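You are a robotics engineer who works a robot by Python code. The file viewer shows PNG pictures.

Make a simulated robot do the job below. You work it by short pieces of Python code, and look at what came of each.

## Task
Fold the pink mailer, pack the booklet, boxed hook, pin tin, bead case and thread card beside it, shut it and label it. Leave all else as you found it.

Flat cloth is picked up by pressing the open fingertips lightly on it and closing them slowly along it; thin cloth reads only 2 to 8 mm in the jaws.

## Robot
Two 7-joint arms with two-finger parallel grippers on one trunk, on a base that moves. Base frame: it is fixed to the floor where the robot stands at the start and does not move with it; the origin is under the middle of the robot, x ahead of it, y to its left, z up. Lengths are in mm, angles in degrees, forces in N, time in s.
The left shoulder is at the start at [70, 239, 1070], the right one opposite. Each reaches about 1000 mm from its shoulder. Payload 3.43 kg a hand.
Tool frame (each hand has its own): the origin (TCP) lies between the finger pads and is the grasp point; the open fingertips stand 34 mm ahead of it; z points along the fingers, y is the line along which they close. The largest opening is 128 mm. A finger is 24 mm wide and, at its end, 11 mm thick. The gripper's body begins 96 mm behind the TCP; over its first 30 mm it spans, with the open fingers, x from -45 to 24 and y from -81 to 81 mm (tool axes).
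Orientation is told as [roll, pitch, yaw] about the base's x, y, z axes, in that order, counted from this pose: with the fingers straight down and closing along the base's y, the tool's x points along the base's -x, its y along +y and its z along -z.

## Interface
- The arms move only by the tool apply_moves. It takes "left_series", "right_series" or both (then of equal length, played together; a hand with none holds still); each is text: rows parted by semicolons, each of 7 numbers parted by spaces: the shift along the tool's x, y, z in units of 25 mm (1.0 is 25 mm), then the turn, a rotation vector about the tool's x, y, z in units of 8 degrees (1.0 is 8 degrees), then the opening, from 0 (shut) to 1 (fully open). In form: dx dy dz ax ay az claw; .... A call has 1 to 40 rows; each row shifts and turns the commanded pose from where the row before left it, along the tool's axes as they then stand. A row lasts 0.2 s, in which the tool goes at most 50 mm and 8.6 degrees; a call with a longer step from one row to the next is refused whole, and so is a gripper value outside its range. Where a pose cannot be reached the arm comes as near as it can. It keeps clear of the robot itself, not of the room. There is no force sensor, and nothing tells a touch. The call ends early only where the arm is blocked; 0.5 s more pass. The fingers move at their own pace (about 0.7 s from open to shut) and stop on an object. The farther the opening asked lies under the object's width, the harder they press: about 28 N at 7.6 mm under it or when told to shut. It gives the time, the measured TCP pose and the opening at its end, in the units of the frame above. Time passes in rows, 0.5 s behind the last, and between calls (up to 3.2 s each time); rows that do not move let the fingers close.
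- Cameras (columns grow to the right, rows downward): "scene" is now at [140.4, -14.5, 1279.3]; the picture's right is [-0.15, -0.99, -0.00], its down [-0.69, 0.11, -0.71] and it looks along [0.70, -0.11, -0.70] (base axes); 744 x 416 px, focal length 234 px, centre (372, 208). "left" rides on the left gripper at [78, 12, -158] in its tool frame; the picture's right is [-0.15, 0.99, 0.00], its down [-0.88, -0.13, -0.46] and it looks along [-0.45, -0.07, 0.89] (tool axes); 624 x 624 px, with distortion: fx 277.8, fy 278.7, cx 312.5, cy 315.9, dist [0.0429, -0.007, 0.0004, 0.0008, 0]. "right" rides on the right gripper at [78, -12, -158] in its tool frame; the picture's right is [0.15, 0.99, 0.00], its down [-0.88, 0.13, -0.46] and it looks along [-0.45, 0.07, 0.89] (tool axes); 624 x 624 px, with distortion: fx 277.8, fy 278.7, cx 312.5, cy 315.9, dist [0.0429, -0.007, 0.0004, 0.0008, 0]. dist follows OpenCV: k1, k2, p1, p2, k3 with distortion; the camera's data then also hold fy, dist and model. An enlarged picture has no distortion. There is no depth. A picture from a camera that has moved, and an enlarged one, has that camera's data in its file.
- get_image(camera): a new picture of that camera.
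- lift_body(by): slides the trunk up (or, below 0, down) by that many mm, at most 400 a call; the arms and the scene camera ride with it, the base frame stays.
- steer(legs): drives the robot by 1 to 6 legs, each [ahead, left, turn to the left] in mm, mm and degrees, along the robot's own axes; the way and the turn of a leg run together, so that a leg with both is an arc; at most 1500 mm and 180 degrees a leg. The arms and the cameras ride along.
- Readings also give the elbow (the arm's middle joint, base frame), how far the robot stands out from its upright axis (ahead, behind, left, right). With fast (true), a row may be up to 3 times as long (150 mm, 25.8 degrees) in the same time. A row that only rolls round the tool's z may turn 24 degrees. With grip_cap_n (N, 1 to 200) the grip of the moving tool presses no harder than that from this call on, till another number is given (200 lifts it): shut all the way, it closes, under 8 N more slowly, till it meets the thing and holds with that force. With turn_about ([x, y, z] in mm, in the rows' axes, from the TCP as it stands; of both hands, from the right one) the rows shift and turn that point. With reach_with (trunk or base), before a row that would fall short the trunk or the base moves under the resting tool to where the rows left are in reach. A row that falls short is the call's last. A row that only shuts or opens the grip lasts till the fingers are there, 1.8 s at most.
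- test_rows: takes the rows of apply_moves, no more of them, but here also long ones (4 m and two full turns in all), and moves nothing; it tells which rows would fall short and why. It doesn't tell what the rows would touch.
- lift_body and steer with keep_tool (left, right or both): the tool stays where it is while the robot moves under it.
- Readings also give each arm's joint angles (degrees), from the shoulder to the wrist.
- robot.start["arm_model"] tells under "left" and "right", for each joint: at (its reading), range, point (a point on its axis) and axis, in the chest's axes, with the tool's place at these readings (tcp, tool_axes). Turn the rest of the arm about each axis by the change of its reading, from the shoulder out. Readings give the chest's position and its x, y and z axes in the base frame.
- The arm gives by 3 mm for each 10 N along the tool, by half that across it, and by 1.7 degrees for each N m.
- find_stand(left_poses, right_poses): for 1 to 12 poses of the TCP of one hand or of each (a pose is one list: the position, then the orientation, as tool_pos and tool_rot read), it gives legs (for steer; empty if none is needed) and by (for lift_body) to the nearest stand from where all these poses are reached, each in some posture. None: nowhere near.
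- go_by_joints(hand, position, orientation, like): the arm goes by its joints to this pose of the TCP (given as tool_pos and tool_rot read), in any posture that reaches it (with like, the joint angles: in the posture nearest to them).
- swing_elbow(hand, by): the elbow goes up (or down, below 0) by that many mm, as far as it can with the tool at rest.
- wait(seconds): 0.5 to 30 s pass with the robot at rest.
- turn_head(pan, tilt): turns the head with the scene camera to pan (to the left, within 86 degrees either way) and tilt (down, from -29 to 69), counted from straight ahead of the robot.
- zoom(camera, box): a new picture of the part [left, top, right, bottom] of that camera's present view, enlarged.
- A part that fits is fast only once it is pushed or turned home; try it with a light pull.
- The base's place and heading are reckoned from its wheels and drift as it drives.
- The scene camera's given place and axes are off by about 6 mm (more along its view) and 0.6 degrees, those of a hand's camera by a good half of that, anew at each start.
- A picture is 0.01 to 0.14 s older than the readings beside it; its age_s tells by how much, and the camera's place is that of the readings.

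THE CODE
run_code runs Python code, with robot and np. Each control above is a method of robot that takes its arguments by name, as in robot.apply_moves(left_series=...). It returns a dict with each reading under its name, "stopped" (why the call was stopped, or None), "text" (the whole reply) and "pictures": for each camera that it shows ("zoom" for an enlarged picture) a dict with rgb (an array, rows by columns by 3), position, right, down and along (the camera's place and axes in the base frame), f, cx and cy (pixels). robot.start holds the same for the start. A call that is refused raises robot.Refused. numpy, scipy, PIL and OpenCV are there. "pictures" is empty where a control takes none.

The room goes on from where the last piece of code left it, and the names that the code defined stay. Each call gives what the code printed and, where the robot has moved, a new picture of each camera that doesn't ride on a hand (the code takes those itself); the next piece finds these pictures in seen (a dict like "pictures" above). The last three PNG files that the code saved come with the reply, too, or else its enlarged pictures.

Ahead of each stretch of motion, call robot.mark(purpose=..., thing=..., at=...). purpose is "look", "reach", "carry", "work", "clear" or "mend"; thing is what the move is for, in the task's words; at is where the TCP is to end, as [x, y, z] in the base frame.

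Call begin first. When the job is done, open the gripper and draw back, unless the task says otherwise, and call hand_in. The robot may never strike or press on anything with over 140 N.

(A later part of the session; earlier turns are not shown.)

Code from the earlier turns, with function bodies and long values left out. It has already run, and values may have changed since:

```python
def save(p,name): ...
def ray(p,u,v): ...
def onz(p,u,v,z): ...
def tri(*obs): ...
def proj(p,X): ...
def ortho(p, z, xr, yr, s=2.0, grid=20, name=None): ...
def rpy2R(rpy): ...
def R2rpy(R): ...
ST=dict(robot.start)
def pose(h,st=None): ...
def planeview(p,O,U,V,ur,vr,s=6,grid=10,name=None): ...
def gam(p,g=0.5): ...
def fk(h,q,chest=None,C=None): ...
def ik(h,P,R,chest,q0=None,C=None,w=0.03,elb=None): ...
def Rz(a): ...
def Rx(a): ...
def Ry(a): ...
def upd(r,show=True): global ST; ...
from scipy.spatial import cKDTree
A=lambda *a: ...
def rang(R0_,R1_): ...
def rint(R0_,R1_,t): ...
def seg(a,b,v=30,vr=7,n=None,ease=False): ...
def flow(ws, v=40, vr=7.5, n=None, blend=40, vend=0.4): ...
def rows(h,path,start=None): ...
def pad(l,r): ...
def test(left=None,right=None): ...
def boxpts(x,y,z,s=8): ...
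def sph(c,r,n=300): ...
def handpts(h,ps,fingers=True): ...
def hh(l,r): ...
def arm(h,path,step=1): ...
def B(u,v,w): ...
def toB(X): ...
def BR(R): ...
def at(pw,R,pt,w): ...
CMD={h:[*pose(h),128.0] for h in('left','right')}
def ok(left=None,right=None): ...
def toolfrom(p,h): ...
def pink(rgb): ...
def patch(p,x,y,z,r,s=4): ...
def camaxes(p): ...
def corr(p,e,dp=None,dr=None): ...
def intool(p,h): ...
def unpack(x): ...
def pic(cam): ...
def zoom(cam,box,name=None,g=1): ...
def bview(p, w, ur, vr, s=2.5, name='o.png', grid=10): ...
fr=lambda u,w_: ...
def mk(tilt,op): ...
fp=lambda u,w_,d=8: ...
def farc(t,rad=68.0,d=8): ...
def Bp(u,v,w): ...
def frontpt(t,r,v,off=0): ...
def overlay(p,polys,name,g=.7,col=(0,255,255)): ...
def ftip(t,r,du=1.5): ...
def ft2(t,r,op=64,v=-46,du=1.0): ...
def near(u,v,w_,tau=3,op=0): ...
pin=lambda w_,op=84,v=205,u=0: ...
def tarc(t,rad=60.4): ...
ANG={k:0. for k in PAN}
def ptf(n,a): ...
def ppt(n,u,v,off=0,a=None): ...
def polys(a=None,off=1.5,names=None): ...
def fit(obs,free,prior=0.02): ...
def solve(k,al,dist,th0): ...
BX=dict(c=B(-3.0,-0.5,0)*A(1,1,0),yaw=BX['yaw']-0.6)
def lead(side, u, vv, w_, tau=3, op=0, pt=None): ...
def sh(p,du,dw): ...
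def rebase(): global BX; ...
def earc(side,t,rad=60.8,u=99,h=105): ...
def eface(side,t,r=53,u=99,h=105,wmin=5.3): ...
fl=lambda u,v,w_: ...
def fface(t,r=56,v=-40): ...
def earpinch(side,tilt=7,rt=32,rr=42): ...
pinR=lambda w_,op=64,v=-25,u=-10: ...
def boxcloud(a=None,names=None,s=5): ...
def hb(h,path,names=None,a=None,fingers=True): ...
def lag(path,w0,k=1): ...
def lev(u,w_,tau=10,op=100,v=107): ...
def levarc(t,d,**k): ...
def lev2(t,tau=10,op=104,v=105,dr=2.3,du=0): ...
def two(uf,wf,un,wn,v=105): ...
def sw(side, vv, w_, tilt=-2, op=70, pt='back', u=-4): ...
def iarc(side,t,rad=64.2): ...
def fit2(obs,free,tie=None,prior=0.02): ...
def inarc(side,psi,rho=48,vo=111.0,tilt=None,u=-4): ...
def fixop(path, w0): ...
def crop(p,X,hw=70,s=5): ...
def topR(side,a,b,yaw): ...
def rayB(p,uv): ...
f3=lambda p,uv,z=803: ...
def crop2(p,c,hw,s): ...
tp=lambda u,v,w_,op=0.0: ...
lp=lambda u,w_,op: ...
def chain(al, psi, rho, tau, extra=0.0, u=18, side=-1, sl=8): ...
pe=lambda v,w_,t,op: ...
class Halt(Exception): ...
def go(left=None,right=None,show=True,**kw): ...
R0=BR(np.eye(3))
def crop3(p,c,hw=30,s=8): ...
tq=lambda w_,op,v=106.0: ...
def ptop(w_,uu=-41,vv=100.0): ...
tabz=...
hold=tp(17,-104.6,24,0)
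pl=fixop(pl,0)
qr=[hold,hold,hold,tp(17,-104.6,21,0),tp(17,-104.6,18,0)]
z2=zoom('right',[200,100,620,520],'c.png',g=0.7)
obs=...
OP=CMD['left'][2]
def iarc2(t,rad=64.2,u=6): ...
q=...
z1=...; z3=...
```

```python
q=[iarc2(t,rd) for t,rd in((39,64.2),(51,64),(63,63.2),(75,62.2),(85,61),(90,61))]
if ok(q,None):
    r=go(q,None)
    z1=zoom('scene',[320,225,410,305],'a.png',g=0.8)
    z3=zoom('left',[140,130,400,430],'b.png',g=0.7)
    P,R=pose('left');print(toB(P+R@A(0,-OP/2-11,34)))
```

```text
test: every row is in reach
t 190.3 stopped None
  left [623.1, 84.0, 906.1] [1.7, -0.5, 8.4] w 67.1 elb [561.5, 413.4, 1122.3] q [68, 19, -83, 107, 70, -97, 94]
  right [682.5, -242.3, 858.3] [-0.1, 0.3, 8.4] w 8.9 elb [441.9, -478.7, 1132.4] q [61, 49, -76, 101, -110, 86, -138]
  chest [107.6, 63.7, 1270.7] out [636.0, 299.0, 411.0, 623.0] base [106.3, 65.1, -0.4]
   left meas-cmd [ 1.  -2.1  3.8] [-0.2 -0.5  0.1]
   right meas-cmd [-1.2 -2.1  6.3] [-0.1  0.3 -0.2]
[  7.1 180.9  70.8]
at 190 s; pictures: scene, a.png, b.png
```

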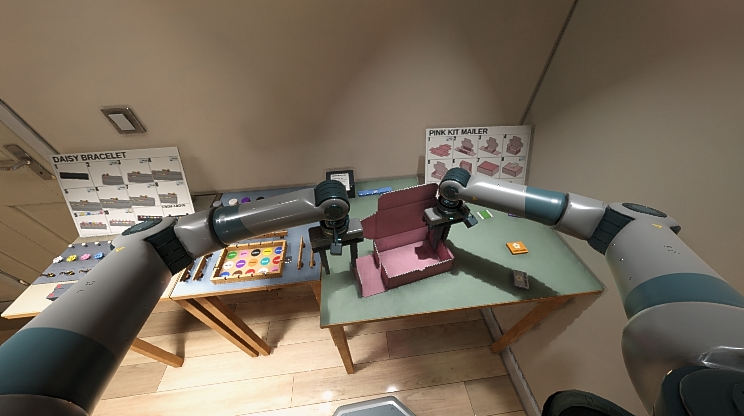

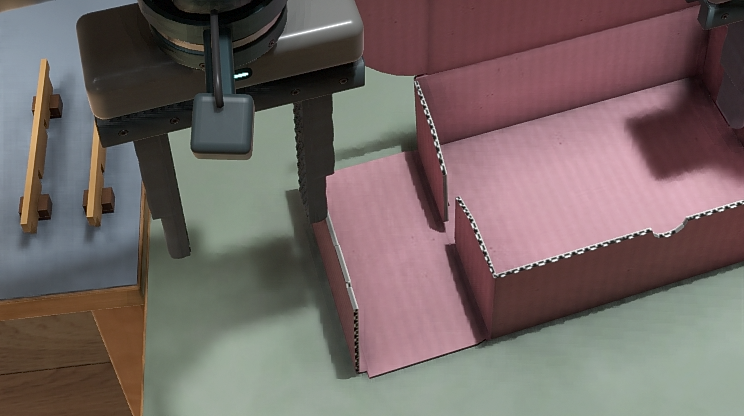

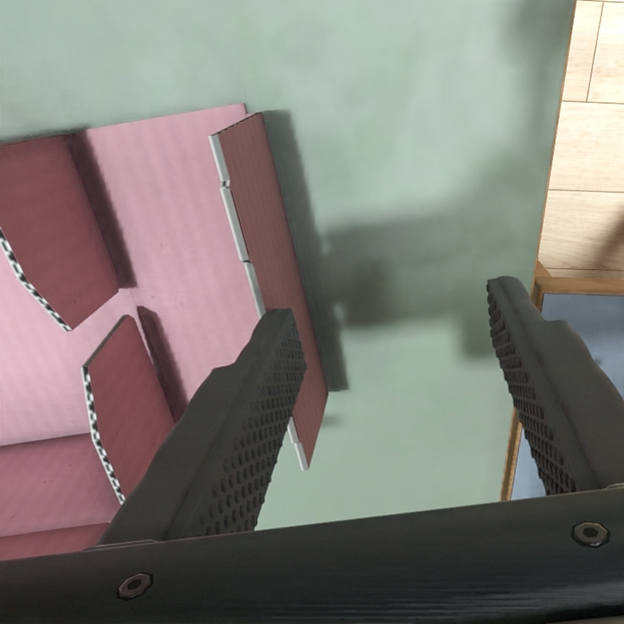

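```python
ANG.update(oL=0,sL=42,iL=48)
obs=[(z1,'iL',-63,253.5,0,(356,311)),(z1,'oL',-70,179,1.5,(371,376)),(z1,'iL',-66,185,0,(357,371)),(z1,'front',-139.3,105,0,(495,275)),(z1,'back',138.5,105,0,(417,77)),
(z3,'iL',-63,253.5,-1.5,(219,133)),(z3,'iL',63,253.5,-1.5,(309,469)),(z3,'oL',-70,179,1.5,(244,102)),(z3,'iL',-66,185,-1.5,(262,112)),(z3,'iL',66,185,-1.5,(327,391))]
A0=dict(ANG);fit(obs,['oL','sL','iL','du','dv','dyaw'])
print(toB(ppt('iL',6,253.5,-1.5)),toB(ppt('iL',6,253.5,1.5)),toB(ppt('oL',0,179,0)))
P,R=pose('left');print(toB(P+R@A(0,-OP/2-11,34)))
pl_=pic('left');c_=proj(pl_,B(-4,182,72))[0];e=zoom('left',[c_[0]-25,c_[1]-25,c_[0]+25,c_[1]+25],'a.png',g=0.6)
ps=pic('scene');c_=proj(ps,B(-4,182,72))[0];e=zoom('scene',[c_[0]-14,c_[1]-9,c_[0]+14,c_[1]+7],'b.png',g=0.6)
```

```text
{'oL': np.float64(-2.1), 'sL': np.float64(20.1), 'iL': np.float64(73.5), 'du': np.float64(0.0), 'dv': np.float64(-3.6), 'dyaw': np.float64(-0.4)} res [0.9 0.8 1.3 0.4 0.6 0.3 0.8 0.6 0.7 1.1]
[  7.4 180.7  69.3] [  7.4 177.7  69.2] [  1.4 175.3  -1.1]
[  7.1 180.9  70.8]
at 190 s; pictures: a.png, b.png
```

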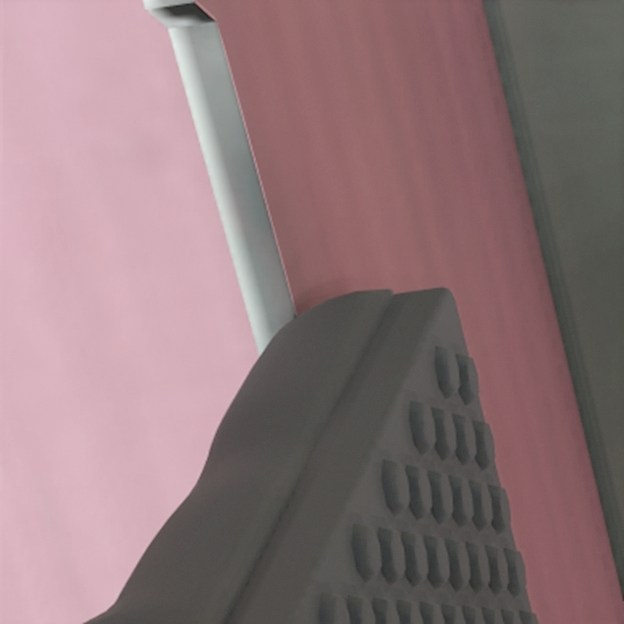

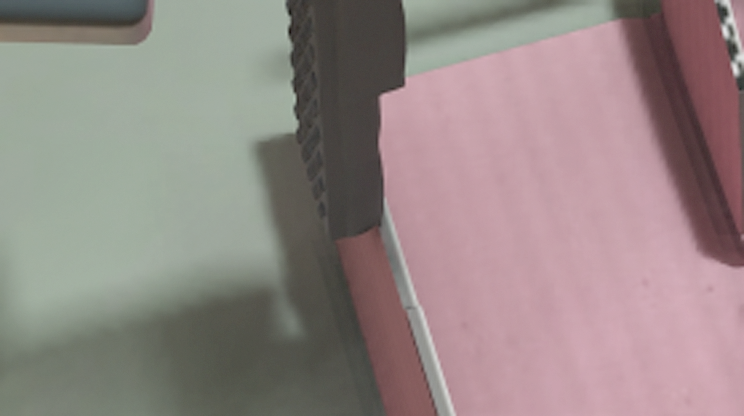

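```python
ANG.update(A0);ANG.update(dv=-2.5,dyaw=-0.2,oL=0,sL=35,iL=55);rebase()
s2=lambda v,w_,t,u=7,op=None,pt='back': sw(1,v,w_,tilt=t,op=op or OP,u=u,pt=pt)
q=[s2(185.5,66,3),s2(185,65,9),s2(184,62,14)]
if ok(q,None):
    r=go(q,None)
    ps=pic('scene');c_=proj(ps,B(-4,182,62))[0];e=zoom('scene',[c_[0]-28,c_[1]-18,c_[0]+28,c_[1]+14],'b.png',g=0.6)
    P,R=pose('left');print(toB(P+R@A(0,-OP/2-11,34)))
```

```text
{'c': array([ 649.4, -141.4,    0. ]), 'yaw': np.float64(8.148225530378323)}
test: every row is in reach
t 191.4 stopped None
  left [623.2, 91.3, 886.9] [-13.8, -0.7, 8.3] w 67.2 elb [523.7, 475.3, 1088.3] q [62, 28, -78, 112, 66, -83, 89]
  right [682.5, -242.2, 858.3] [-0.1, 0.2, 8.3] w 8.9 elb [441.9, -478.7, 1132.4] q [61, 49, -76, 101, -110, 86, -138]
  chest [107.7, 64.0, 1270.7] out [635.0, 299.0, 481.0, 623.0] base [106.3, 65.2, -0.4]
   left meas-cmd [ 0.2 -1.3  2.7] [ 0.3 -0.7  0.2]
   right meas-cmd [-1.2 -2.   6.3] [-0.1  0.2 -0.3]
[  7.5 182.8  64.5]
at 191 s; pictures: scene, b.png
```

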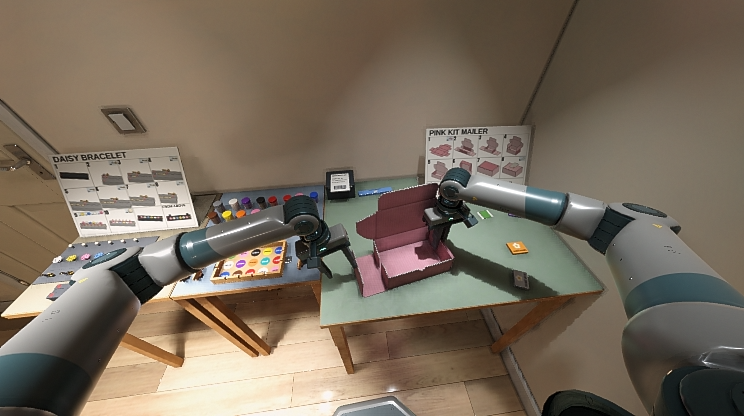

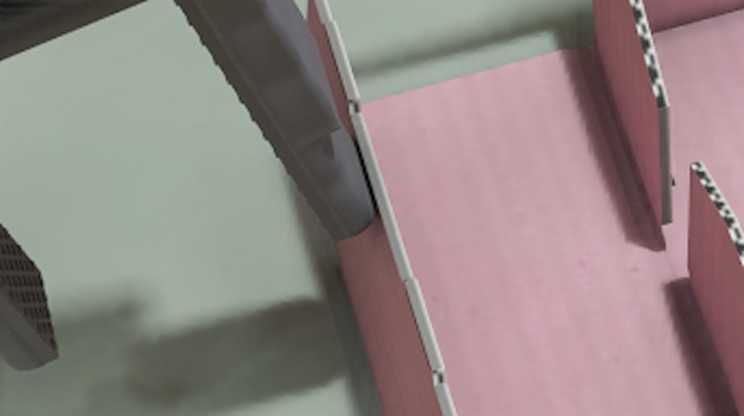

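```python
W=[CMD['left'],s2(186,37,14,u=13)]
p1=flow(W,v=14,vr=5,blend=6)
W2=[W[-1],s2(182,58,15,u=13),s2(166,74,16,u=13),s2(148,85,17,u=13),s2(126,91,18,u=13)]
p2=flow(W2,v=15,vr=5,blend=8)
q=p1+p2
d=hh(q,None);print(d,hb('left',q,['lid','dL','tuck']))
if d.min()>20 and ok(q,None):
    r=go(q,None)
    z1=zoom('scene',[340,215,430,300],'a.png',g=0.8)
    z3=zoom('left',[60,120,400,460],'b.png',g=0.7)
    P,R=pose('left');print(toB(P+R@A(0,-OP/2-11,34)))
```

```text
[202. 203. 203. 203. 203. 202. 197. 190. 182. 171. 161. 156.] [35. 30. 28. 28. 28. 30. 33. 37. 41. 42. 42. 41.]
test: every row is in reach
t 194.2 stopped None
  left [637.9, 38.2, 911.7] [-17.8, -0.4, 8.1] w 67.2 elb [539.8, 435.6, 1094.5] q [63, 22, -77, 108, 67, -82, 89]
  right [682.5, -242.2, 858.3] [-0.1, 0.2, 8.3] w 8.9 elb [441.9, -478.7, 1132.4] q [61, 49, -76, 101, -110, 86, -138]
  chest [108.4, 63.3, 1272.5] out [635.0, 299.0, 442.0, 623.0] base [106.3, 65.2, -0.4]
   left meas-cmd [1.  0.7 2.1] [ 0.3 -0.4 -0. ]
   right meas-cmd [-1.2 -2.   6.3] [-0.1  0.2 -0.3]
[ 14.2 126.7  92.9]
at 194 s; pictures: scene, a.png, b.png
```

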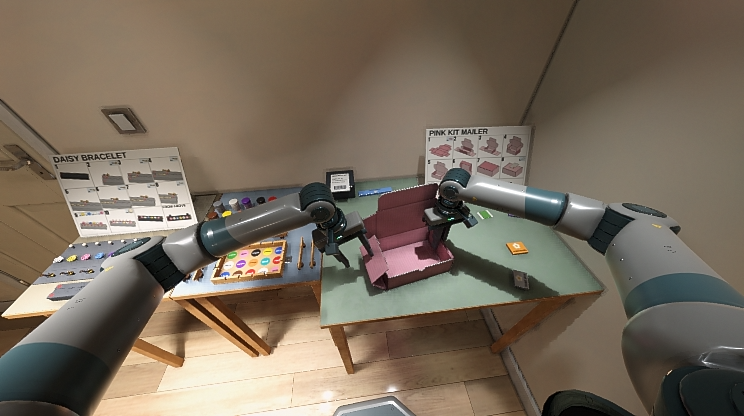

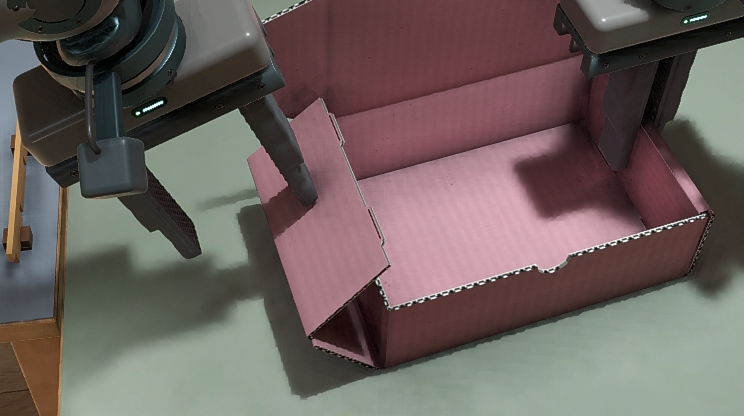

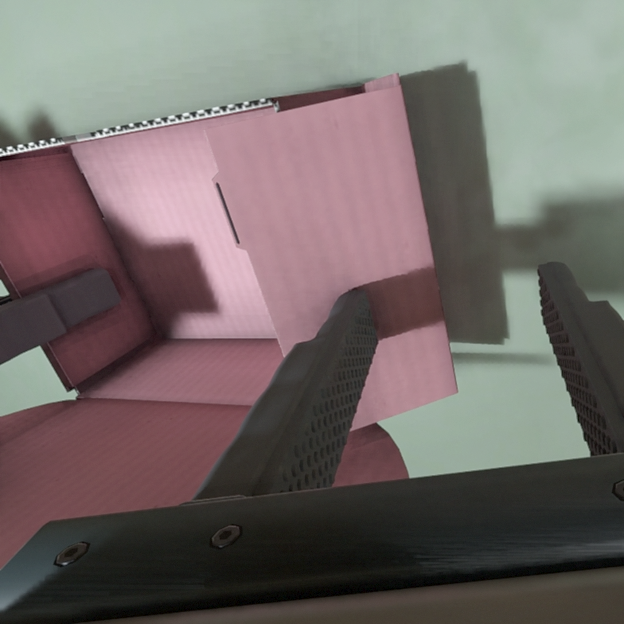

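```python
ANG.update(oL=52,sL=38,iL=45,front=90,back=86)
obs=[(z1,'iL',-63,253.5,0,(389,266)),(z1,'iL',63,253.5,0,(322,97)),(z1,'iL',66,185,-1.5,(247,160)),(z1,'iL',-66,185,0,(309,337)),(z1,'oL',-70,108,0,(379,367)),(z1,'front',-139.3,105,0,(388,307)),(z1,'front',-139.3,-105,0,(708,215)),(z1,'oR',-70,-108,0,(692,274)),
(z3,'iL',-63,253.5,-1.5,(203,130)),(z3,'iL',-66,185,-1.5,(399,85)),(z3,'iL',66,185,-1.5,(457,392)),(z3,'oL',-70,179,0,(397,73)),(z3,'front',-139.3,105,0,(276,103)),(z3,'back',138.5,-105,1.5,(76,400)),(z3,'base',67.2,-100.5,1.5,(160,338))]
fit(obs,['oL','sL','iL','du','dv','dyaw','front','back'])
print(toB(ppt('iL',0,253.5,0)),toB(ppt('iL',0,185,0)),toB(ppt('oL',0,179,0)))
```

```text
{'oL': np.float64(52.4), 'sL': np.float64(17.7), 'iL': np.float64(65.6), 'du': np.float64(1.0), 'dv': np.float64(-0.8), 'dyaw': np.float64(0.0), 'front': np.float64(90.9), 'back': np.float64(81.8)} res [1.  0.5 2.  0.7 2.2 0.9 1.3 2.5 0.8 0.6 0.5 0.4 0.9 3.  1.1]
[  0.9 103.7 111.3] [  0.9 152.6  63.4] [  0.9 150.6  57.7]
at 194 s; pictures: none, as the robot has not moved
```

```python
ANG.update(du=0.5,dv=-0.4,dyaw=0,back=85);rebase()
U=15
q1=flow([CMD['left'],s2(97,90,18,u=U),s2(80,86,18,u=U),s2(66,79,18,u=U,pt='pad'),inarc(1,5,46,112.5,u=U)],v=15,vr=5,blend=8,vend=0.6)
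q2=[inarc(1,t,47,112,u=U) for t in(15,24,32)]
q=fixop(lag(q1+q2,OP),OP)
for p in q: print(toB(p[0]+p[1]@A(0,-p[2]/2,34)).round(1),toB(p[0]+p[1]@A(0,p[2]/2,34)).round(1),round(p[2],1))
d=hh(q,None);print(d,hb('left',q,['lid','dL','tuck']))
if d.min()>20 and ok(q,None):
    r=go(q,None)
    z1=zoom('scene',[350,215,440,300],'a.png',g=0.8)
    z3=zoom('left',[60,120,400,460],'b.png',g=0.7)
```

```text
{'c': array([ 649.9, -141.7,    0. ]), 'yaw': np.float64(8.148225530378323)}
[ 13.2 128.7  87.3] [ 13.2 192.3  66.6] 66.9
[ 14.4 115.   86.9] [ 14.4 178.7  66.2] 66.9
[ 15.  101.5  85.2] [ 15.  165.2  64.5] 66.9
[15.  88.1 82.3] [ 15.  151.8  61.7] 66.9
[15.  74.6 80.3] [ 15.  138.2  59.6] 66.9
[15.  61.2 77.6] [ 15.  124.8  57. ] 66.9
[15.  54.9 74.9] [ 15.  115.2  55.3] 63.3
[15.  57.3 65.5] [ 15.  112.2  47.7] 57.7
[15.  58.1 58.4] [ 15.  113.3  41.6] 57.7
[15.  62.1 51.8] [ 15.  112.   38.6] 51.6
[148. 134. 121. 108.  95.  83.  75.  74.  70.  64.] [35. 22. 13. 12. 11. 10. 10. 10. 10. 10.]
test: every row is in reach
t 196.7 stopped None
  left [651.5, -46.1, 881.2] [-15.1, -0.5, 8.1] w 51.3 elb [557.0, 340.6, 1083.9] q [64, 10, -80, 95, 64, -82, 90]
  right [682.6, -242.3, 858.3] [-0.1, 0.2, 8.3] w 8.9 elb [441.9, -478.7, 1132.4] q [61, 49, -76, 101, -110, 86, -138]
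  chest [106.5, 63.7, 1271.7] out [635.0, 299.0, 343.0, 624.0] base [106.3, 65.2, -0.4]
   left meas-cmd [ 0.3 -1.3  3.1] [-0.2 -0.5 -0. ]
   right meas-cmd [-1.1 -2.1  6.3] [-0.1  0.2 -0.3]
at 197 s; pictures: scene, a.png, b.png
```

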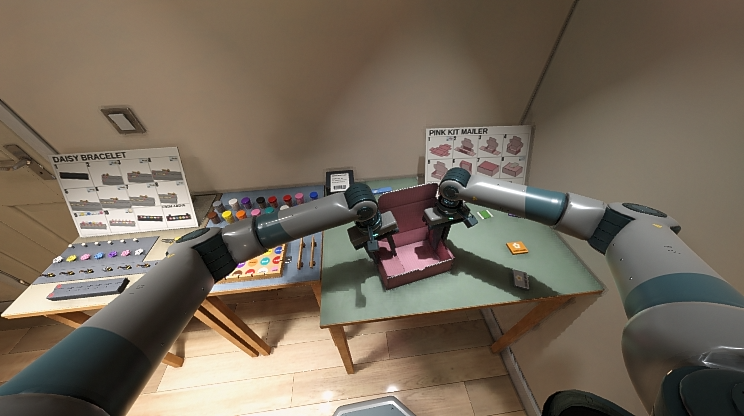

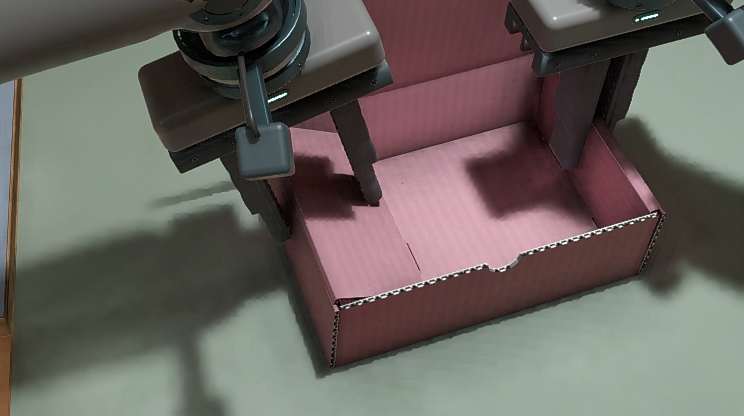

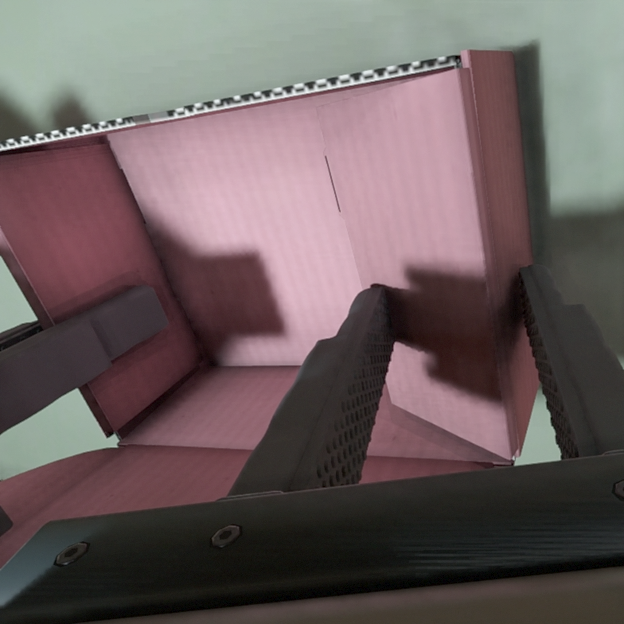

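```python
st=[(87,39,49,12,1),(88,48,50,10,1),(89,56,50,8,1),(89,64,50,5,1),(89,72,49,2,1),(90,79,48,-1,1),(90,85,47,-2.5,1)]
ch=[chain(*s,u=U,sl=8,side=1) for s in st]
RtpL=BR(Rx(3.5));tqL=lambda w_,op,v=106.0,u=U: at(B(u,v,w_),RtpL,(0,0,34),op)
q=fixop(lag(ch+[tqL(26,17,106.3)],CMD['left'][2]),CMD['left'][2])+[tqL(27,0,106.5),tqL(27,0,106.5)]
for p in q: print(toB(p[0]+p[1]@A(0,-p[2]/2,34)).round(1),toB(p[0]+p[1]@A(0,p[2]/2,34)).round(1),round(p[2],1))
d=hh(q,None);print(d,hb('left',q,['lid','dL','tuck']))
if d.min()>12 and ok(q,None):
    r=go(q,None,grip_cap_n=24)
    T5=tabz('a.png','b.png','right',1)
    z3=zoom('left',[200,130,380,330],'c.png',g=0.7)
    P,R=pose('left');w0=ST['left_gripper_width'];print('left pads',toB(P+R@A(0,-w0/2,34)),toB(P+R@A(0,w0/2,34)))
```

```text
[15.  64.8 46.8] [ 15.  115.3  36.1] 51.6
[15.  68.7 39.7] [ 15.  113.5  31.8] 45.5
[15.  72.3 34.8] [ 15.  113.3  29. ] 41.4
[15.  77.4 30.7] [ 15.  113.9  27.5] 36.7
[15.  83.6 28.3] [ 15.  114.3  27.2] 30.7
[15.  89.4 27. ] [ 15.  113.4  27.5] 24.0
[15.  94.6 26.8] [ 15.  114.4  27.7] 19.8
[15.  96.4 25.4] [ 15.  116.2  26.6] 19.8
[ 15.  106.5  27. ] [ 15.  106.5  27. ] 0.0
[ 15.  106.5  27. ] [ 15.  106.5  27. ] 0.0
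[59. 55. 52. 47. 44. 39. 38. 37. 37. 37.] [10. 10. 10. 10.  9.  6.  6.  6.  6.  6.]
test: every row is in reach
t 198.8 stopped None
  left [650.5, -37.9, 864.4] [2.5, -0.5, 8.4] w 17.1 elb [569.3, 280.4, 1108.1] q [67, 2, -85, 85, 66, -94, 90]
  right [682.5, -242.1, 858.3] [0.0, 0.2, 8.3] w 8.9 elb [442.7, -480.3, 1131.1] q [61, 49, -76, 101, -110, 86, -138]
  chest [107.8, 63.0, 1270.7] out [635.0, 299.0, 302.0, 624.0] base [106.3, 65.2, -0.4]
   left meas-cmd [ 0.5 -1.7  3.5] [-0.9 -0.6  0.2]
   right meas-cmd [-1.2 -1.9  6.3] [-0.   0.2 -0.3]
left pads [15.6 95.6 30.1] [ 15.5 112.7  30.8]
at 200 s; pictures: scene, a.png, b.png, c.png
```

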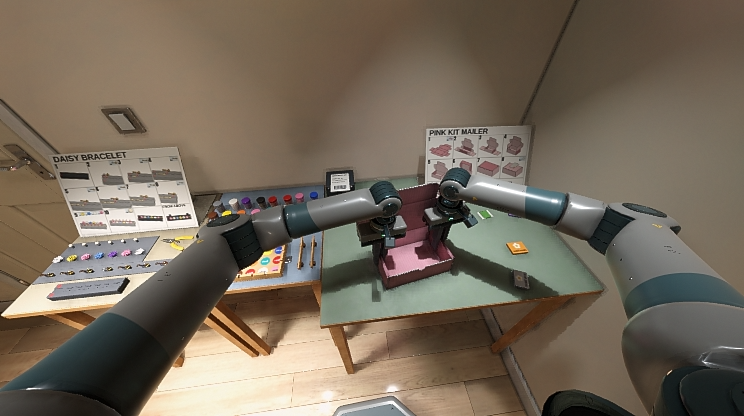

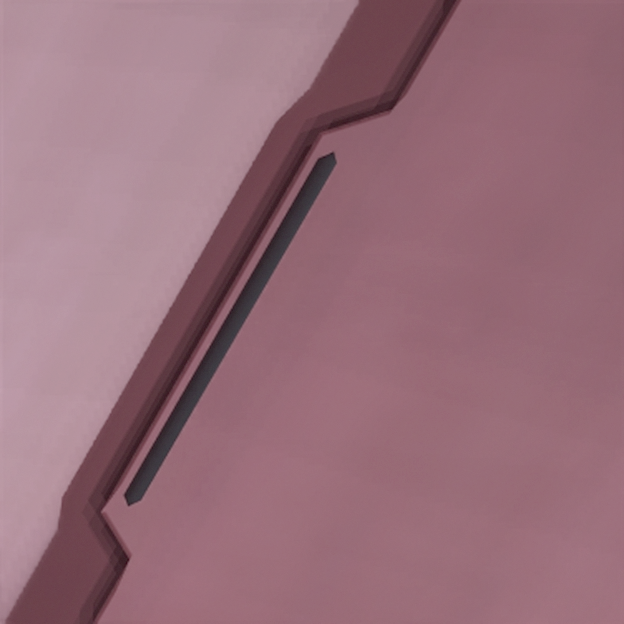

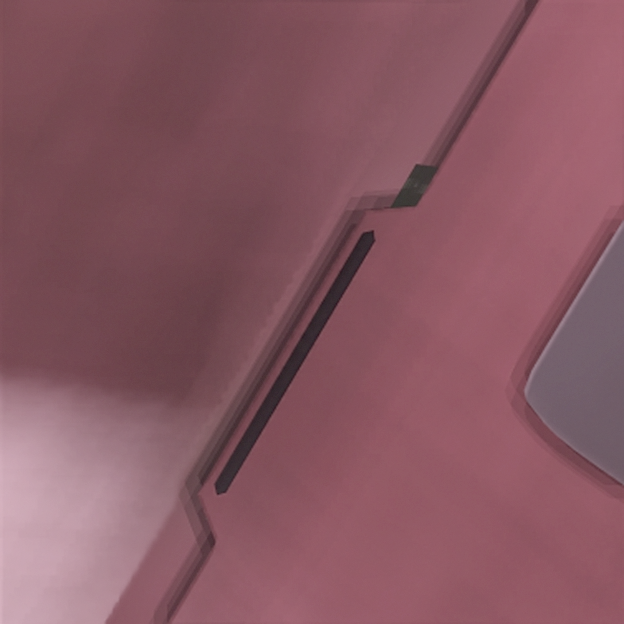

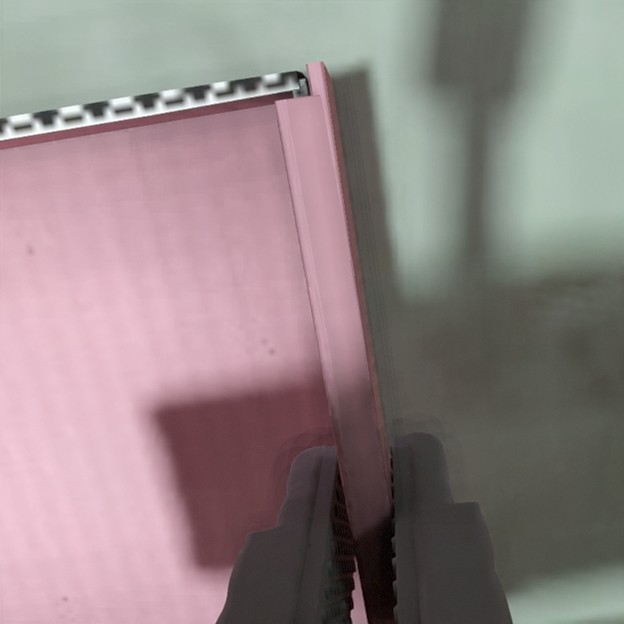

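```python
q=[tqL(31,0,106.5),tqL(33,0,107),tqL(33,0,107)]
r=go(q,None,grip_cap_n=28)
T5=tabz('a.png','b.png','right',1)
z3=zoom('left',[200,130,380,330],'c.png',g=0.7)
P,R=pose('left');w0=ST['left_gripper_width'];print('left pads',toB(P+R@A(0,-w0/2,34)),toB(P+R@A(0,w0/2,34)))
```

```text
t 201.7 stopped None
  left [651.3, -36.3, 868.2] [2.4, -0.5, 8.0] w 8.3 elb [567.9, 281.9, 1107.5] q [67, 2, -85, 85, 66, -94, 90]
  right [681.2, -243.2, 859.4] [0.6, 0.0, 8.3] w 9.0 elb [441.5, -478.2, 1135.2] q [61, 49, -75, 101, -109, 86, -138]
  chest [108.0, 63.2, 1270.6] out [636.0, 299.0, 304.0, 626.0] base [106.3, 65.1, -0.4]
   left meas-cmd [ 1.4 -0.6  1.3] [-1.  -0.6 -0.2]
   right meas-cmd [-2.5 -3.   7.4] [ 0.6  0.1 -0.3]
left pads [ 16.6 101.4  34.1] [ 16.6 109.7  34.4]
at 202 s; pictures: scene, a.png, b.png, c.png
```

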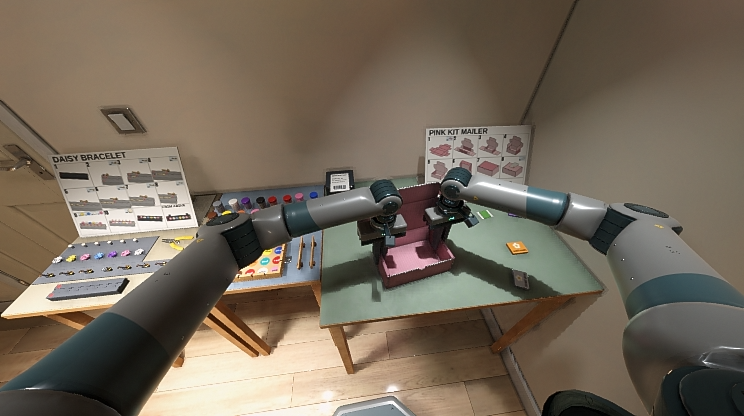

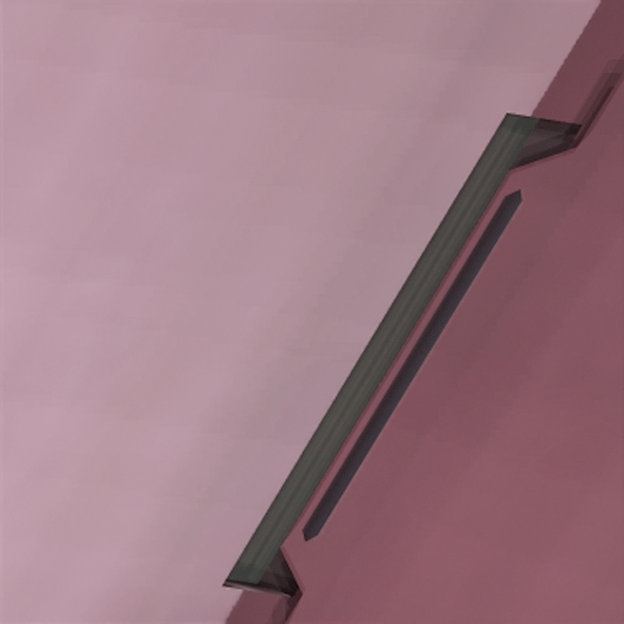

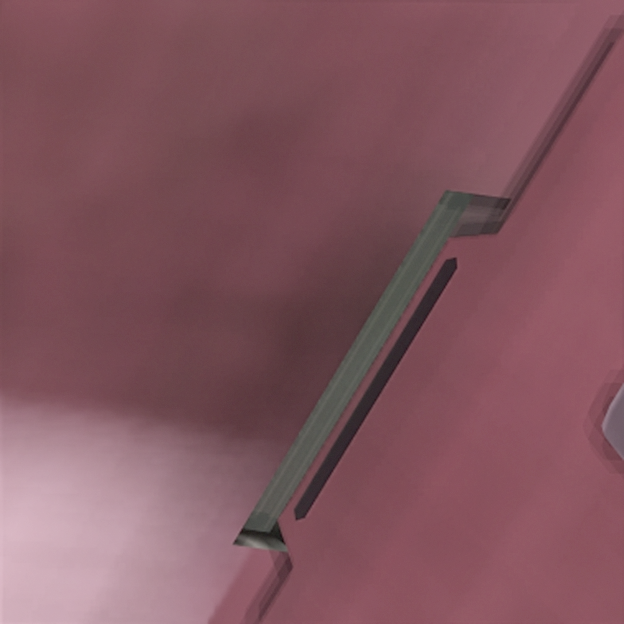

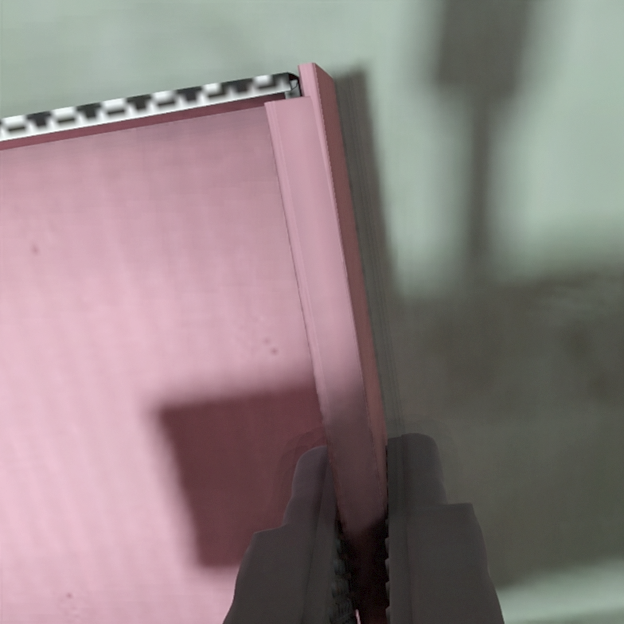

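```python
RtpL=BR(Rx(4.5))
q=[tqL(27,0,107.5),tqL(22,0,107.5),tqL(20,0,107.5),tqL(20,0,107.5)]
r=go(q,None,grip_cap_n=12)
T6=tabz('a.png','b.png','right',1)
P,R=pose('left');w0=ST['left_gripper_width'];print('left pads',toB(P+R@A(0,-w0/2,34)),toB(P+R@A(0,w0/2,34)))
LP=[P,R,w0];TL=cKDTree(handpts('left',LP));ANG.update(oL=90,sL=70,iL=110);TB=cKDTree(boxcloud(None,['lid','tuck','dL','dR','front','back','oR']))
res=[];q0=np.array(ST['right_joint angles']);chp=A(ST['chest position']);C=A(ST['chest axes']).T
for yaw in(-20,0,15,30,45,60,90):
  for a in(30,38,45):
    for b in(15,25,35,43):
      for uu in(-32,-42):
        R_=topR(1,a,b,yaw)
        p=at(B(uu,101,74),R_,(0,0,34),0);H=handpts('right',p);d1=TL.query(H)[0].min();d2=TB.query(H)[0].min()
        if d1>16 and d2>8:
            qq,e,el=ik('right',p[0],p[1],chp,q0,C)
            res.append((round(rang(R_,CMD['right'][1])),yaw,a,b,uu,round(d1),round(d2),round(e,1),qq.round().astype(int).tolist()))
res.sort()
for x in res[:40]: print(x)
```

```text
t 202.6 stopped None
  left [649.7, -35.3, 863.0] [4.1, -0.5, 8.1] w 11.1 elb [573.0, 277.8, 1111.2] q [68, 1, -87, 84, 67, -94, 90]
  right [683.0, -240.4, 859.3] [-0.2, 0.1, 8.4] w 8.9 elb [446.7, -478.1, 1130.6] q [61, 49, -76, 101, -110, 86, -138]
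  chest [106.0, 65.0, 1270.9] out [635.0, 299.0, 302.0, 623.0] base [106.3, 65.3, -0.4]
   left meas-cmd [-0.2  0.5  9.1] [-0.3 -0.6 -0. ]
   right meas-cmd [-0.7 -0.2  7.3] [-0.2  0.1 -0.2]
left pads [ 15.1 102.2  28.7] [ 15.1 113.3  29.5]
(55, -20, 45, 35, -32, 18, 14, np.float64(0.0), [35, 58, -64, 122, -109, 32, -133])
(59, -20, 45, 43, -32, 22, 10, np.float64(0.0), [31, 59, -63, 123, -118, 26, -134])
(61, 0, 45, 43, -32, 16, 12, np.float64(0.0), [36, 60, -69, 123, -120, 23, -150])
(62, 15, 38, 43, -32, 19, 13, np.float64(0.0), [34, 59, -67, 128, -140, 32, -146])
(65, 30, 30, 43, -32, 21, 11, np.float64(0.0), [37, 57, -71, 133, -154, 44, -147])
(67, 15, 45, 43, -32, 21, 13, np.float64(0.0), [40, 61, -74, 123, -123, 20, -161])
(69, 30, 45, 35, -32, 20, 14, np.float64(0.1), [55, 61, -89, 122, -115, 20, -172])
(70, 30, 38, 43, -32, 22, 12, np.float64(0.0), [38, 59, -72, 129, -143, 30, -157])
(75, 30, 45, 43, -32, 21, 11, np.float64(0.0), [44, 61, -80, 123, -127, 18, -171])
(75, 45, 30, 43, -32, 18, 11, np.float64(0.0), [41, 57, -76, 133, -156, 43, -158])
(79, 45, 38, 43, -32, 21, 11, np.float64(0.0), [42, 60, -77, 129, -146, 29, -168])
(79, 45, 45, 35, -32, 17, 14, np.float64(0.1), [68, 60, -106, 122, -127, 13, -172])
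(84, 45, 45, 43, -32, 23, 11, np.float64(0.0), [54, 61, -93, 123, -139, 14, -172])
(86, 60, 30, 43, -32, 22, 12, np.float64(0.0), [45, 58, -81, 133, -159, 42, -170])
(115, 90, 38, 43, -42, 25, 9, np.float64(48.0), [85, 54, -124, 130, -164, 23, -172])
(115, 90, 38, 43, -32, 21, 11, np.float64(45.2), [85, 54, -124, 128, -164, 22, -172])
(118, 90, 45, 43, -32, 21, 10, np.float64(51.3), [86, 54, -127, 123, -164, 10, -172])
at 203 s; pictures: scene, a.png, b.png
```

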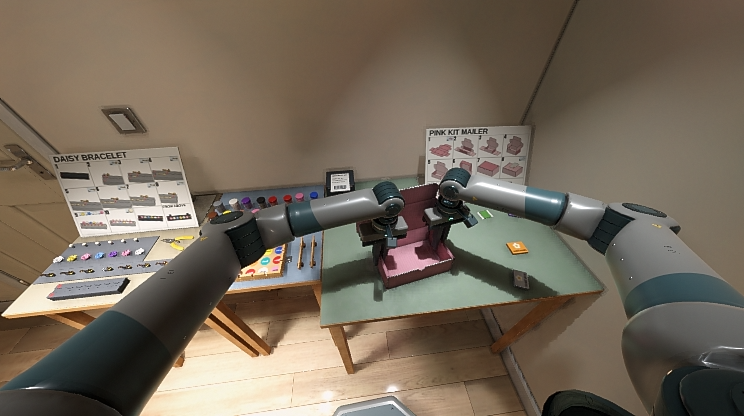

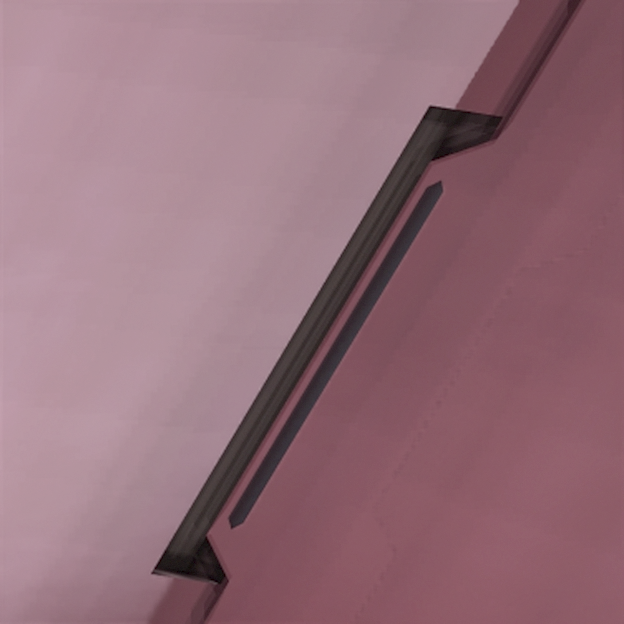

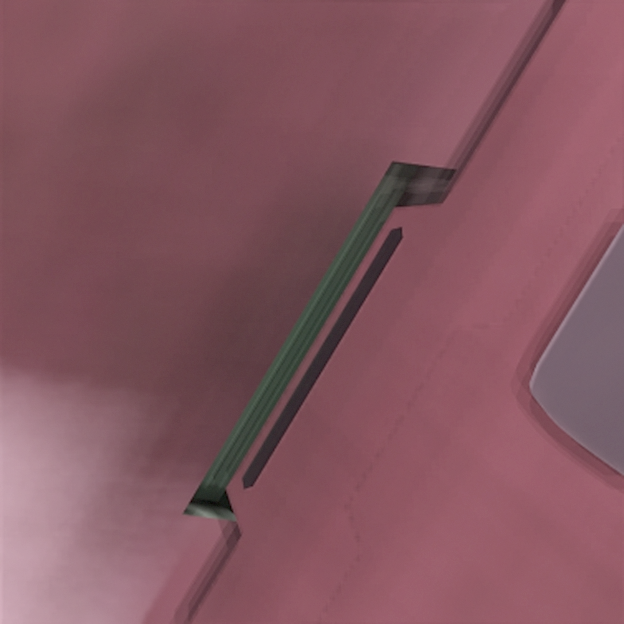

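```python
for yaw,a,b in((0,38,43),(10,38,43),(15,38,43),(15,33,45),(30,30,43),(30,38,43),(20,35,45)):
    R_=topR(1,a,b,yaw);Rb=Rz(-BX['yaw'])@R_
    pts={(x,y):(Rb@A(x,y,0)).round(1) for x in(-12,12) for y in(-11,11)}
    e=Rb@A(0,1,0);p=at(B(-38,100.5,74),R_,(12,0,34),0);H=handpts('right',p)
    qq,er,el=ik('right',p[0],p[1],chp,q0,C)
    print(yaw,a,b,'slope',np.degrees(np.arctan2(e[2],e[1])).round(),pts,round(TL.query(H)[0].min()),round(TB.query(H)[0].min()),qq.round(),el.round())
```

```text
0 38 43 slope 30.0 {(-12, -11): array([13.4, -8.7,  3.2]), (-12, 11): array([ 4.2,  8.7, 13.1]), (12, -11): array([ -4.2,  -8.7, -13.1]), (12, 11): array([-13.4,   8.7,  -3.2])} 4 23 [  31.   58.  -62.  129. -137.   35. -135.] [ 314. -521. 1064.]
10 38 43 slope 23.0 {(-12, -11): array([13.7, -6.9,  5.4]), (-12, 11): array([ 1.8, 10.2, 12.6]), (12, -11): array([ -1.8, -10.2, -12.6]), (12, 11): array([-13.7,   6.9,  -5.4])} 12 21 [  34.   58.  -65.  129. -138.   34. -142.] [ 320. -523. 1072.]
15 38 43 slope 19.0 {(-12, -11): array([13.7, -5.9,  6.5]), (-12, 11): array([ 0.6, 10.8, 12.1]), (12, -11): array([ -0.6, -10.8, -12.1]), (12, 11): array([-13.7,   5.9,  -6.5])} 15 20 [  35.   59.  -67.  129. -139.   33. -146.] [ 323. -524. 1075.]
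15 33 45 slope 13.0 {(-12, -11): array([13.1, -6.3,  7.3]), (-12, 11): array([ 0.9, 11.5, 11.5]), (12, -11): array([ -0.9, -11.5, -11.5]), (12, 11): array([-13.1,   6.3,  -7.3])} 13 19 [  32.   57.  -65.  133. -151.   41. -138.] [ 320. -516. 1060.]
30 30 43 slope -2.0 {(-12, -11): array([12.8, -3.1,  9.5]), (-12, 11): array([-1.7, 13.4,  9. ]), (12, -11): array([  1.7, -13.4,  -9. ]), (12, 11): array([-12.8,   3.1,  -9.5])} 12 17 [  38.   56.  -71.  135. -154.   46. -146.] [ 341. -513. 1070.]
30 38 43 slope 4.0 {(-12, -11): array([13.1, -2.8,  9.3]), (-12, 11): array([-2.9, 12.2, 10.3]), (12, -11): array([  2.9, -12.2, -10.3]), (12, 11): array([-13.1,   2.8,  -9.3])} 23 18 [  38.   59.  -72.  130. -143.   32. -156.] [ 331. -526. 1086.]
20 35 45 slope 10.0 {(-12, -11): array([13.2, -5.1,  8.1]), (-12, 11): array([-0.5, 11.8, 11.2]), (12, -11): array([  0.5, -11.8, -11.2]), (12, 11): array([-13.2,   5.1,  -8.1])} 18 19 [  33.   58.  -66.  132. -149.   37. -144.] [ 321. -521. 1068.]
at 203 s; pictures: none, as the robot has not moved
```

```python
RtR=topR(1,40,44,19)
def ptopR(w_,uu=-36,vv=100.5): return at(B(uu,vv,w_),RtR,(12,0,34),0)
c=CMD['right']
rel=[tp(17,-105.2,24,0),tp(17,-105.2,26,22)]
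W=[rel[-1],tp(15,-105,80,22),at(B(-5,-75,108),rint(R0,RtR,0.22),(0,0,34),15),at(B(-30,20,108),rint(R0,RtR,0.75),(0,0,34),0),ptopR(94,vv=88),ptopR(81)]
pr_=flow(W,v=38,vr=7.5,blend=22)
pr_=rel+fixop(pr_,22.0);pr_=[[p[0],p[1],0.0 if p[2]<3.3 else p[2]] for p in pr_]
print(len(pr_),[round(p[2]) for p in pr_])
d1=hh([LP],pr_);d3=hb('right',pr_,['front','back','oR','iR','sR']);d4=hb('right',pr_,['lid','tuck','dR']);print(d1,d3,d4)
print([toB(p[0]+p[1]@A(0,0,34)).round().tolist() for p in pr_])
ok(None,pr_+[ptopR(58)])
```

```text
15 [0, 22, 22, 22, 22, 16, 16, 10, 10, 4, 4, 0, 0, 0, 0]
[39. 40. 39. 42. 37. 39. 33. 33. 38. 31. 30. 28. 23. 18. 19.] [ 1.  8.  8.  7. 16. 26. 35. 49. 48. 44. 40. 37. 36. 32. 25.] [ 5.  5.  9. 11. 27. 48. 63. 71. 75. 81. 86. 89. 89. 89. 90.]
[[17.0, -105.0, 24.0], [17.0, -105.0, 26.0], [16.0, -105.0, 40.0], [15.0, -105.0, 68.0], [8.0, -95.0, 89.0], [-1.0, -80.0, 102.0], [-8.0, -63.0, 108.0], [-12.0, -44.0, 107.0], [-17.0, -25.0, 107.0], [-22.0, -6.0, 107.0], [-28.0, 14.0, 108.0], [-30.0, 40.0, 107.0], [-29.0, 70.0, 105.0], [-30.0, 94.0, 100.0], [-30.0, 103.0, 91.0]]
test: every row is in reach
at 203 s; pictures: scene
```

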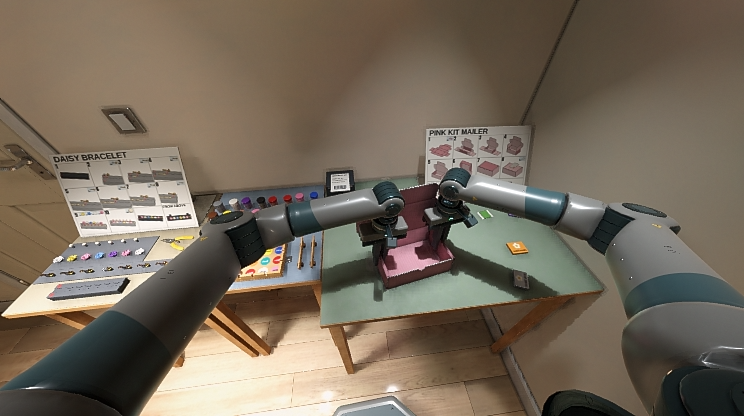

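```python
robot.mark(purpose='reach',thing='top of the left side wall',at=[float(x) for x in pr_[-1][0]])
r=go(None,pr_)
T7=tabz('a.png','b.png','right',1)
z3=zoom('left',[180,130,380,350],'c.png',g=0.7)
P,R=pose('right');print(toB(P+R@A(12,0,34)))
P,R=pose('left');w0=ST['left_gripper_width'];print('left pads',toB(P+R@A(0,-w0/2,34)),toB(P+R@A(0,w0/2,34)))
```

```text
t 206.1 stopped None
  left [651.1, -36.4, 862.4] [3.9, -0.6, 8.0] w 11.0 elb [573.0, 277.8, 1111.2] q [68, 1, -87, 84, 67, -94, 90]
  right [591.9, -68.5, 912.0] [21.2, -53.5, 32.9] w 0.1 elb [322.7, -530.4, 1080.9] q [36, 60, -68, 130, -138, 31, -151]
  chest [106.4, 63.5, 1270.2] out [595.0, 299.0, 301.0, 671.0] base [106.3, 65.2, -0.4]
   left meas-cmd [ 1.2 -0.6  8.5] [-0.5 -0.7 -0.2]
   right meas-cmd [ 0.7 -0.9  2.6] [-0.1  0.4 -0.1]
[-35.6  99.5  83.5]
left pads [ 16.4 100.9  28.1] [ 16.4 111.9  28.9]
at 206 s; pictures: scene, a.png, b.png, c.png
```

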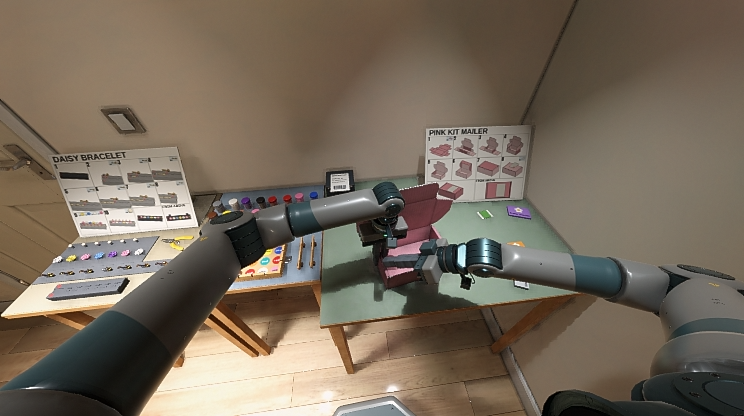

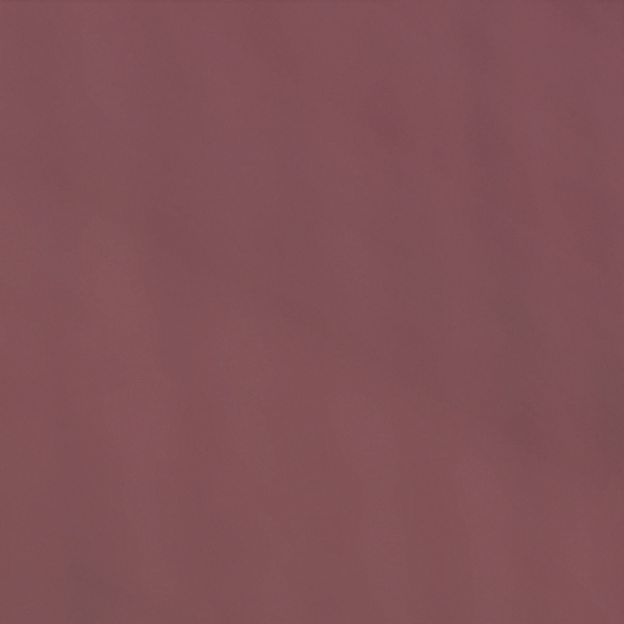

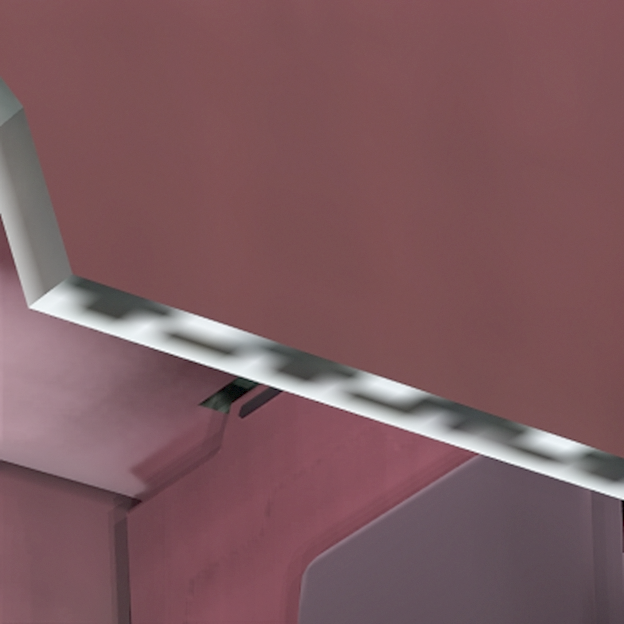

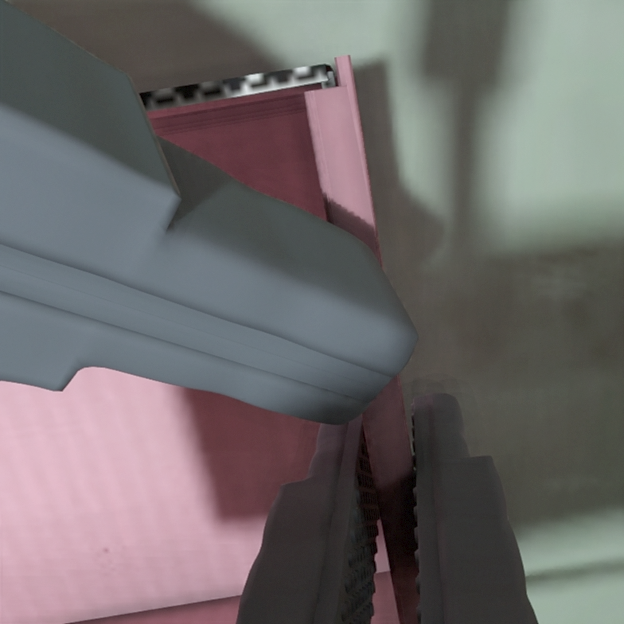

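```python
q=[ptopR(x,vv=v) for x,v in((75,100),(69,100),(64,100.5),(60,101),(58,101),(58,101))]
robot.mark(purpose='work',thing='top of the left side wall, pressed down so its tabs click',at=[float(x) for x in q[-1][0]])
r=go(None,q)
pr=pic('right');c_=proj(pr,B(50,101,3))[0];e=zoom('right',[c_[0]-20,c_[1]-20,c_[0]+20,c_[1]+20],'a.png',g=0.6)
e=zoom('right',[180,130,440,390],'b.png',g=0.7)
z3=zoom('left',[180,130,380,350],'c.png',g=0.7)
P,R=pose('right');print(toB(P+R@A(12,0,34)))
```

```text
t 207.5 stopped None
  left [651.2, -36.7, 858.9] [3.8, -1.0, 8.0] w 11.3 elb [571.2, 277.7, 1109.8] q [68, 1, -87, 84, 66, -94, 90]
  right [589.9, -69.8, 899.3] [22.0, -55.2, 32.4] w 0.1 elb [318.0, -524.8, 1077.1] q [34, 59, -68, 128, -139, 27, -152]
  chest [104.7, 63.2, 1271.2] out [594.0, 299.0, 301.0, 671.0] base [106.3, 65.1, -0.4]
   left meas-cmd [ 1.3 -0.9  5. ] [-0.6 -1.1 -0.2]
   right meas-cmd [-1.2 -2.7 12.9] [ 1.2 -0.8  0.1]
[-37.1  99.1  71.5]
at 208 s; pictures: scene, a.png, b.png, c.png
```

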